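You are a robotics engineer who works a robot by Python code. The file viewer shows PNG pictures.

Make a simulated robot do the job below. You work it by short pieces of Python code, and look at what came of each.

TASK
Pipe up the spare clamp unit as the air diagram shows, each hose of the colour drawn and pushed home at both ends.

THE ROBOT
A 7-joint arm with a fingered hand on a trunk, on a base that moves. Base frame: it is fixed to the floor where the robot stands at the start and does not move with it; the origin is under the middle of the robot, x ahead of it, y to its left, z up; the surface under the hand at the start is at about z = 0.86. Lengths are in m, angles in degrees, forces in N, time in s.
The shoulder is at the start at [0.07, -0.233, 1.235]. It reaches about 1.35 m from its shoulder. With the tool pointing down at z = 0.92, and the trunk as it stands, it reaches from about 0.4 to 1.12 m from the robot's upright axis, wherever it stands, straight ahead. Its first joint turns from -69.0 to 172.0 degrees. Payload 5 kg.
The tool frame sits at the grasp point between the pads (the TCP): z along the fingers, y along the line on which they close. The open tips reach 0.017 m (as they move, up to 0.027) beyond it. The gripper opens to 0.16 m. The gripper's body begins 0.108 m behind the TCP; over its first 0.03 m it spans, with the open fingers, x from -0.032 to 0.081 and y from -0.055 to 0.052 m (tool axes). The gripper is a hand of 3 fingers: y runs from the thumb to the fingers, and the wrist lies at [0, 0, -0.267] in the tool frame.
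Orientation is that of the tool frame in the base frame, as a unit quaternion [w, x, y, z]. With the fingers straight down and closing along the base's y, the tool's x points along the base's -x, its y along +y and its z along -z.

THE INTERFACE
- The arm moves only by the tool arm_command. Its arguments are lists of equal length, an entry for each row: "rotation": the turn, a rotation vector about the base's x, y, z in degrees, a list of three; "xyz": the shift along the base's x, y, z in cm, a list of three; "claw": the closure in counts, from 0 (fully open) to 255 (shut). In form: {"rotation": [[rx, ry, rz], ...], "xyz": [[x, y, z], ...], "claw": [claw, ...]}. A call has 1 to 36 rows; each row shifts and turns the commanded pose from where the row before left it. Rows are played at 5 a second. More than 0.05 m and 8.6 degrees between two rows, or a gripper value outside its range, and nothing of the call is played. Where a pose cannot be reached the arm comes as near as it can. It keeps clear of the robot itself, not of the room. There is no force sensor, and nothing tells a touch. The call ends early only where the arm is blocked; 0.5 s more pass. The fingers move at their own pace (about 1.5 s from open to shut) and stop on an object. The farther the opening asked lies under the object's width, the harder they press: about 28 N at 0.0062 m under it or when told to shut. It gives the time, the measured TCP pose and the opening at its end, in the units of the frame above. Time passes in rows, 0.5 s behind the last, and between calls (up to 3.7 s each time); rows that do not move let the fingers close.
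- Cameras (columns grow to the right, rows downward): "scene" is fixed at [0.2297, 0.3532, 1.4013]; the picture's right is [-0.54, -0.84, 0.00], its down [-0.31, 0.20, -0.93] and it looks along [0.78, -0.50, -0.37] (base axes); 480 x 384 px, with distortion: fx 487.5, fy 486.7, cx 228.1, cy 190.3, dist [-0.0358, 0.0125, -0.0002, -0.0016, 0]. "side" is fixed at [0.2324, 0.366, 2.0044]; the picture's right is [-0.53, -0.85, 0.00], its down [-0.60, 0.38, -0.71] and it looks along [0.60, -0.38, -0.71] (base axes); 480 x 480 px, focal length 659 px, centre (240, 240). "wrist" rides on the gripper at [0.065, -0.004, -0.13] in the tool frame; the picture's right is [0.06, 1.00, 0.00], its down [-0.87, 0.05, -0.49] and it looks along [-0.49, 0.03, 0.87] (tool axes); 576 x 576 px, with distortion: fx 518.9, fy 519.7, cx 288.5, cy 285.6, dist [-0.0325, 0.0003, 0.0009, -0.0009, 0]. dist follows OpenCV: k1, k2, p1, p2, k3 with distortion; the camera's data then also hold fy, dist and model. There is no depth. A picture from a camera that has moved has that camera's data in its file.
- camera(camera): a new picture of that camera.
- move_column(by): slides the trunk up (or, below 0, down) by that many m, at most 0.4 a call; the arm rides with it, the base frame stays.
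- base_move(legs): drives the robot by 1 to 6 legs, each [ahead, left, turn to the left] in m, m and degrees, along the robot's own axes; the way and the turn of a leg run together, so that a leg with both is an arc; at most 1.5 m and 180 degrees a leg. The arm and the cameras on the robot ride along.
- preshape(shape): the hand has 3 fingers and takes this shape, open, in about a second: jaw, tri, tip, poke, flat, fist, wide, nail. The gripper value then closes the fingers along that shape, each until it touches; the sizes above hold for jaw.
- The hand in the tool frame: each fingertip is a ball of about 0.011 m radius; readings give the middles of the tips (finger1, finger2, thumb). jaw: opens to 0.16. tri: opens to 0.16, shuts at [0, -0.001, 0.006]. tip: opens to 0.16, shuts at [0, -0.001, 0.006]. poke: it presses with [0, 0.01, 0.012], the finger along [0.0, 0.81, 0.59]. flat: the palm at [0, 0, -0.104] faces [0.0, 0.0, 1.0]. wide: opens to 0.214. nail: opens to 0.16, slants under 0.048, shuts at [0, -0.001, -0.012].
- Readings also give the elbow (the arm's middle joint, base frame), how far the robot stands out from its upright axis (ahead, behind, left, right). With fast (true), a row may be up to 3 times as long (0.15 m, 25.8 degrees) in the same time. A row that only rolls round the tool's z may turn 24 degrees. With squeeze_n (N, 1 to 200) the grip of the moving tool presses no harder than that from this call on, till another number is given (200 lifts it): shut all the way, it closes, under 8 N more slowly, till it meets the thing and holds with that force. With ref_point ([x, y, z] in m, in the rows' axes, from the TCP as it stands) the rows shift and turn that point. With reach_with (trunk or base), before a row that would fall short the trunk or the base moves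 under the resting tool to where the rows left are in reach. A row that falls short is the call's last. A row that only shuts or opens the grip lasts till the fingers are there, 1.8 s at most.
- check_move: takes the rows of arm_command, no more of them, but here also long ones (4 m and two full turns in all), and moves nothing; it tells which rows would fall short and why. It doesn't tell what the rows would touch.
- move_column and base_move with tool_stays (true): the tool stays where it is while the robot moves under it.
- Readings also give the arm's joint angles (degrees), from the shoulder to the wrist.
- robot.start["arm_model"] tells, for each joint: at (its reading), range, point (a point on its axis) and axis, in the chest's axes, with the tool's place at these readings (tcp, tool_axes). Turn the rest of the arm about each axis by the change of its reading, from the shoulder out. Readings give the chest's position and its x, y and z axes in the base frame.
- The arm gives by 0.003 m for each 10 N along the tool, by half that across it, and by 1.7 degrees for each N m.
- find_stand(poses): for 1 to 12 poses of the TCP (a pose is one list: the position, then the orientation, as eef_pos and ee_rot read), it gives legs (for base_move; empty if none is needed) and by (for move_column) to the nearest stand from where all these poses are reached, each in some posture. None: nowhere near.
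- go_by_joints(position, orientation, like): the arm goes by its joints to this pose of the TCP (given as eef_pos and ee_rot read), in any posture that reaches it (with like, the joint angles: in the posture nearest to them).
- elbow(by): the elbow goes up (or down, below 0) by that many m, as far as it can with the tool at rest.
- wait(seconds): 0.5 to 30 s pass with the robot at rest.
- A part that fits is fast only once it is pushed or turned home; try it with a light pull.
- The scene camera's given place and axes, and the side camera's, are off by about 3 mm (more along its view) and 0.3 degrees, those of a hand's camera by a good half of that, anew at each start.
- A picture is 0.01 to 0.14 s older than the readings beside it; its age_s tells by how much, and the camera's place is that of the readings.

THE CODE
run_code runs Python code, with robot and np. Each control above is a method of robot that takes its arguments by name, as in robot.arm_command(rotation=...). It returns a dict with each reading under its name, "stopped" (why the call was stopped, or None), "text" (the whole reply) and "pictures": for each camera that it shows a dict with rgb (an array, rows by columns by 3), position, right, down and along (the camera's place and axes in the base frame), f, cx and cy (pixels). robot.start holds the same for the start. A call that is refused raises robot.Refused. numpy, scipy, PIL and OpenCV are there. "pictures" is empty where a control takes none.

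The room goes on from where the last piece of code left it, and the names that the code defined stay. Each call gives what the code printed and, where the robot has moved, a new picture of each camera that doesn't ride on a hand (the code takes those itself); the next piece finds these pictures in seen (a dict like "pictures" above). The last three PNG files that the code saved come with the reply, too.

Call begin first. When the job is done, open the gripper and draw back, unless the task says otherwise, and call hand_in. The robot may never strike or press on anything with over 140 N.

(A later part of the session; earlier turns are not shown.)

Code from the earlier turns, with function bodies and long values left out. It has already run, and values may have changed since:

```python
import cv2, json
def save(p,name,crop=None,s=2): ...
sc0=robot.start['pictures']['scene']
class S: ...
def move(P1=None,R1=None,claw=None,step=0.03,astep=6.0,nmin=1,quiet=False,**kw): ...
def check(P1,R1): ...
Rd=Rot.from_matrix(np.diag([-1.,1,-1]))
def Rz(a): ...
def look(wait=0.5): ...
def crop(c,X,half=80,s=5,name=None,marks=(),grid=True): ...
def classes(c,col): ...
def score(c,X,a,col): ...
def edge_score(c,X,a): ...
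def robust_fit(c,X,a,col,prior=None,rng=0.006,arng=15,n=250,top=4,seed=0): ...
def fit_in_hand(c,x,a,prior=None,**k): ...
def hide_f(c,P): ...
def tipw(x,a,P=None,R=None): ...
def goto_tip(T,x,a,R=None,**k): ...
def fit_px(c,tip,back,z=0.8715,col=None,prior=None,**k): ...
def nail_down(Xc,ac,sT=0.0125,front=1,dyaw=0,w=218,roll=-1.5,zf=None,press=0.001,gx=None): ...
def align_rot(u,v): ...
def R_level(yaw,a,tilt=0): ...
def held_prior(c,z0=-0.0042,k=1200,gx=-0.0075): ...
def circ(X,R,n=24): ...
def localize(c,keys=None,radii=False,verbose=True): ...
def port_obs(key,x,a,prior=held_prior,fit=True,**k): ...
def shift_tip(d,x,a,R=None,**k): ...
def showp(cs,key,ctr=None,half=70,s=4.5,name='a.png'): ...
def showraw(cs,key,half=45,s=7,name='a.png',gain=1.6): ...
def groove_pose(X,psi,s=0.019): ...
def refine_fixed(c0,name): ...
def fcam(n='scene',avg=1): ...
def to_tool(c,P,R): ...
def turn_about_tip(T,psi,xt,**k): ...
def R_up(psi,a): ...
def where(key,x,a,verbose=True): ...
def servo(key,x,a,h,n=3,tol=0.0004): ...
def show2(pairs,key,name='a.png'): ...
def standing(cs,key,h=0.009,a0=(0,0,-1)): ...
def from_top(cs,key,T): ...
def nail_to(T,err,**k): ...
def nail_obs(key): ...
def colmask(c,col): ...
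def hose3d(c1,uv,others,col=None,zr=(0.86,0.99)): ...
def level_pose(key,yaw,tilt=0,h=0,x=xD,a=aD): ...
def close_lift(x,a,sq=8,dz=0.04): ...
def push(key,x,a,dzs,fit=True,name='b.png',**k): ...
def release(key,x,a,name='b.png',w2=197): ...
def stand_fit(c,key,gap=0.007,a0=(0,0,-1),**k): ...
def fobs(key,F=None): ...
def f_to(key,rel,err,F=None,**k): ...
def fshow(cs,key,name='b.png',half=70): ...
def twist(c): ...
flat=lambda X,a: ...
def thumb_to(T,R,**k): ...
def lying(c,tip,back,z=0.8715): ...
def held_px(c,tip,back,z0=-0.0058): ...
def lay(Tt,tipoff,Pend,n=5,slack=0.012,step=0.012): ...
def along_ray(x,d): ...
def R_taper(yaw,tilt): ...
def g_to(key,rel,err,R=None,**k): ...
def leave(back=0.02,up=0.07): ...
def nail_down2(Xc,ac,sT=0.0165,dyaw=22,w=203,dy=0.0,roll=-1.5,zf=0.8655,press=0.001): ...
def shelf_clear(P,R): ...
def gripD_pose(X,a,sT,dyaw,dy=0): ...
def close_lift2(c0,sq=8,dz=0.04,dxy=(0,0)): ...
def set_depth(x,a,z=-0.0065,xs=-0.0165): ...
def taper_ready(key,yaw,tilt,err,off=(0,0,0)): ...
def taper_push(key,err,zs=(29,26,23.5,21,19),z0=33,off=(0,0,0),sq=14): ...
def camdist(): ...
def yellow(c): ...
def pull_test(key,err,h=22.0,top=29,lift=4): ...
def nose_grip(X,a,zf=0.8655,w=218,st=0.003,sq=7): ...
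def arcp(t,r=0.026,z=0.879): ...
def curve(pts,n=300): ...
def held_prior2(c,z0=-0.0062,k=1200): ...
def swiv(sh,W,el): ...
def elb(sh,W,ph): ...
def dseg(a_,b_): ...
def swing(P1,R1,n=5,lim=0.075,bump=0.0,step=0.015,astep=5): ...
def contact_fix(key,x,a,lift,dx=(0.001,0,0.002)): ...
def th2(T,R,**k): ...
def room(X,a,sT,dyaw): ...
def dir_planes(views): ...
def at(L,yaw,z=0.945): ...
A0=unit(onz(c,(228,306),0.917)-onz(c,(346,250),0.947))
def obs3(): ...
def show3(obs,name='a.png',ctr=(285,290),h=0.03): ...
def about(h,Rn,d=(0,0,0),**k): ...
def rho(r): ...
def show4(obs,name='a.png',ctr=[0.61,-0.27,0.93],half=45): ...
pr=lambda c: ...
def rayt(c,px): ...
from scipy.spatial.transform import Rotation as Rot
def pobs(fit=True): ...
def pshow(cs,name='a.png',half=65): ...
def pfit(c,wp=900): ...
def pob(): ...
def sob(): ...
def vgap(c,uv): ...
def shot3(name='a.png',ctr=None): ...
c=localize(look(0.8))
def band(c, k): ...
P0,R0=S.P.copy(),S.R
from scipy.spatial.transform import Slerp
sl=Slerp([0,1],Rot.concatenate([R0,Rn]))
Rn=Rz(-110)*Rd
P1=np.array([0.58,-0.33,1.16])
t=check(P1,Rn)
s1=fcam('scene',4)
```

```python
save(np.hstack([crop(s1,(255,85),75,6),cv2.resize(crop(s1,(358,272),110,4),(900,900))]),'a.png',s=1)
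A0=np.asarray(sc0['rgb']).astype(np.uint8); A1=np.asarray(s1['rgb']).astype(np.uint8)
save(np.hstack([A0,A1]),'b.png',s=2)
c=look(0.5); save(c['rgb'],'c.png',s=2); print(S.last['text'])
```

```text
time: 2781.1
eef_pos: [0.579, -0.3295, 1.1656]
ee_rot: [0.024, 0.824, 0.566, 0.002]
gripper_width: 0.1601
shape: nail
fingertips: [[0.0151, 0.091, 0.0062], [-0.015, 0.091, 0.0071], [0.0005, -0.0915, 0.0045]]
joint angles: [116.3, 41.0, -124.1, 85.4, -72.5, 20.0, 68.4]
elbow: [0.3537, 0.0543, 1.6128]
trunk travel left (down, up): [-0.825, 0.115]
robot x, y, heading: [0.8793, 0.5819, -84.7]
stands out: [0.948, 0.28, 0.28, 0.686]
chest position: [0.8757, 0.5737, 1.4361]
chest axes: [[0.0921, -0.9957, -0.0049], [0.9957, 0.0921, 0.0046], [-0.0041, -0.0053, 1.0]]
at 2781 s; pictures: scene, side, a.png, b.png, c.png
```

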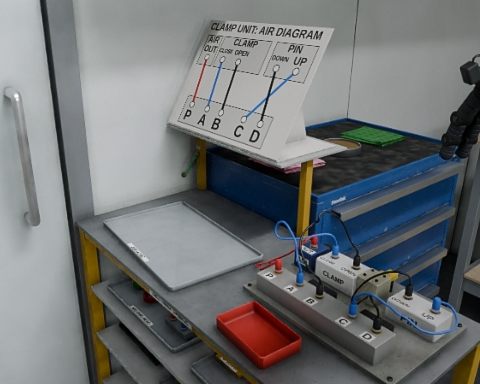

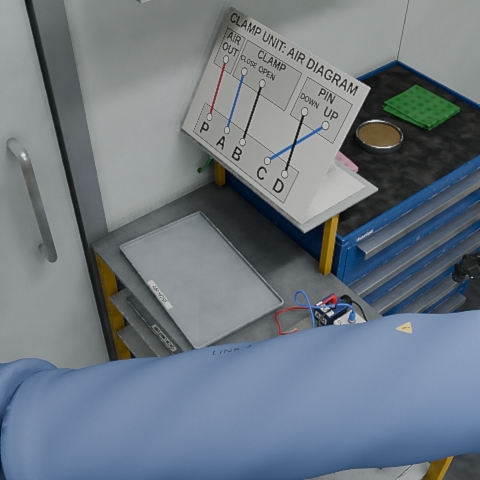

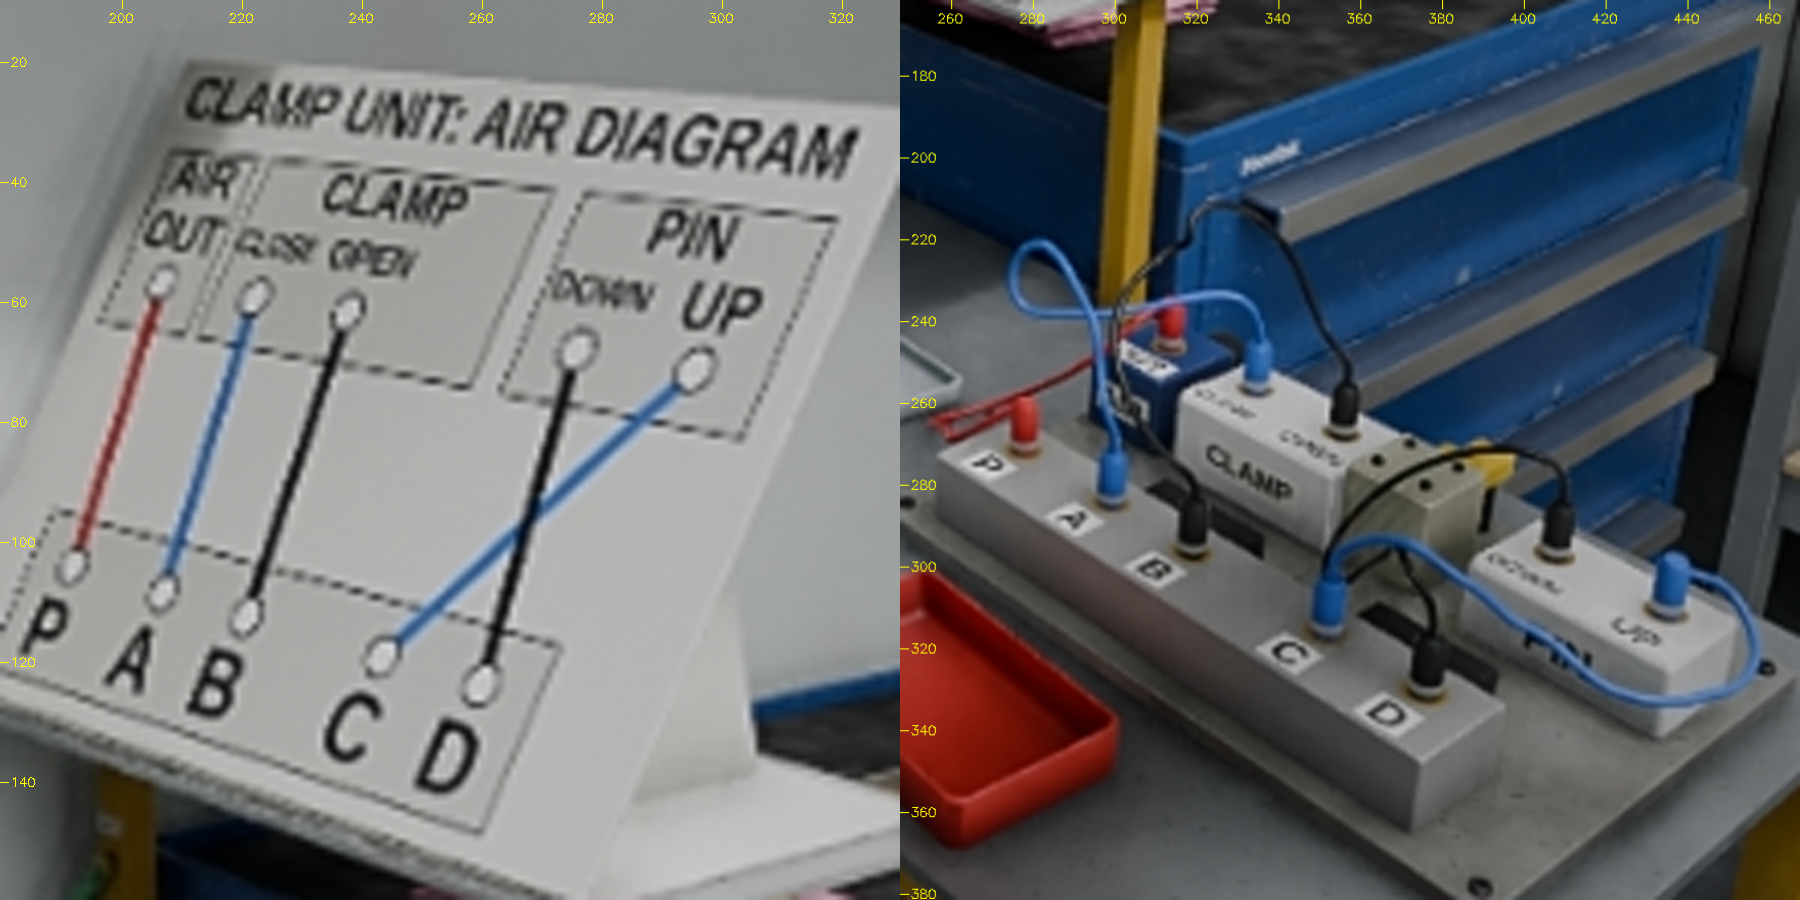

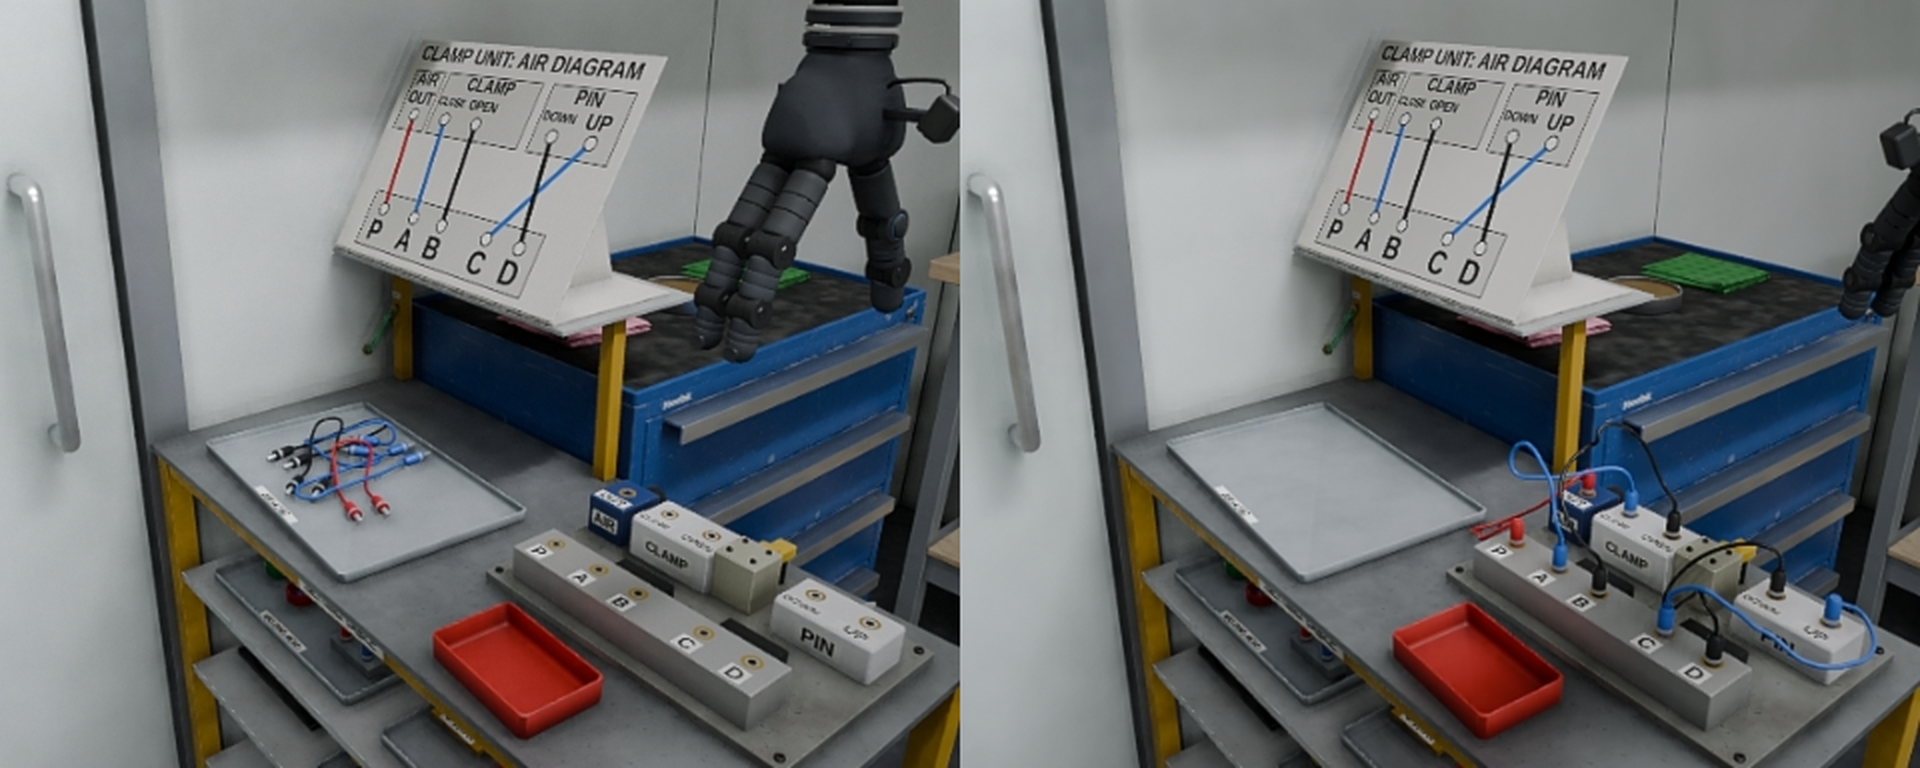

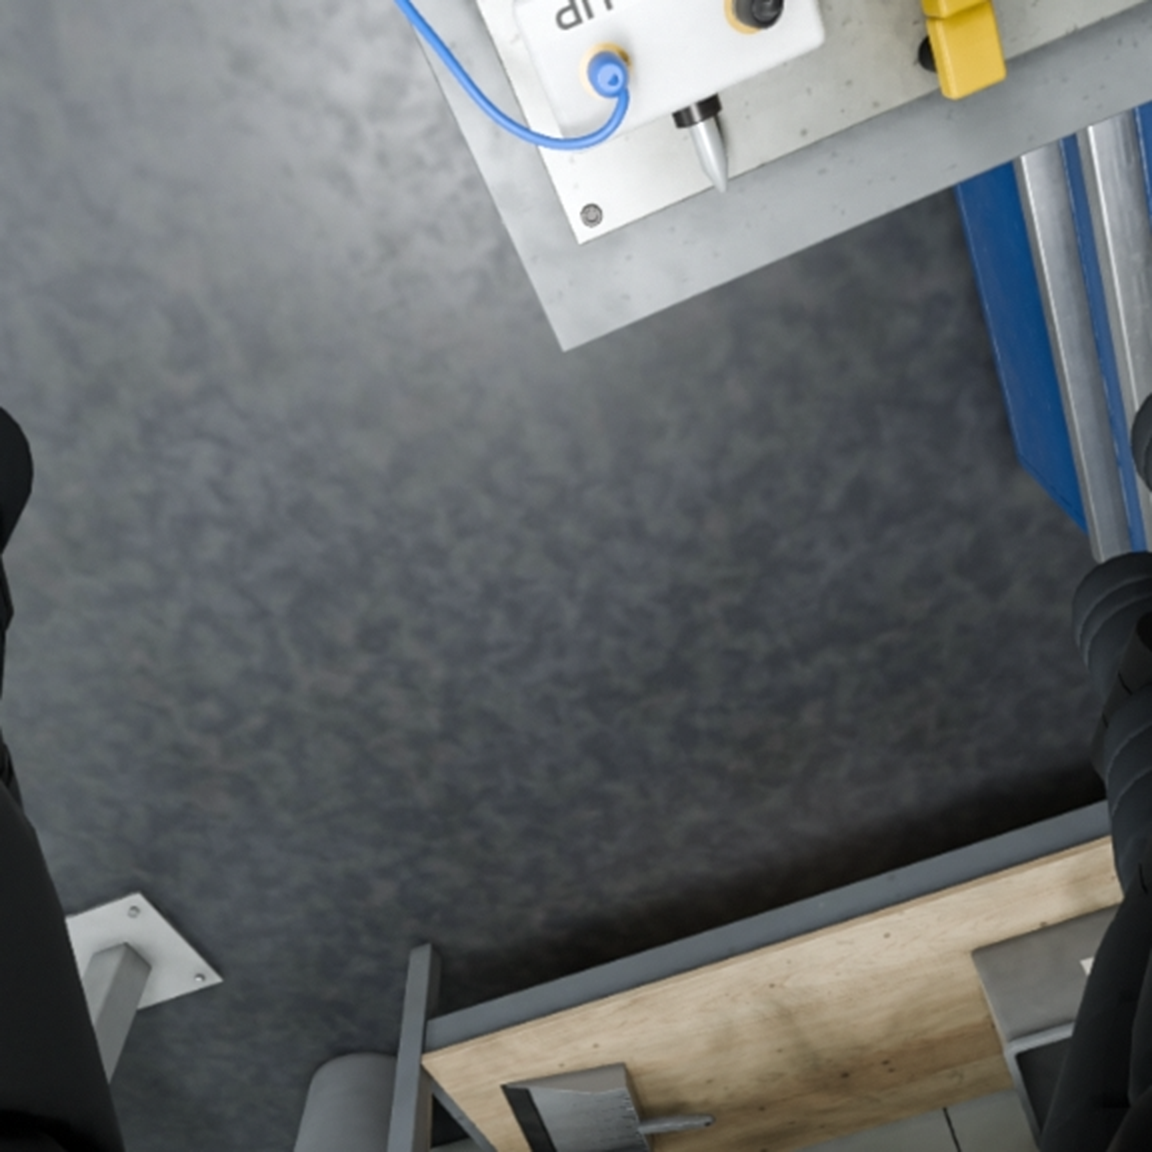

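Request:
hand_in()

```text
Handed in.
```

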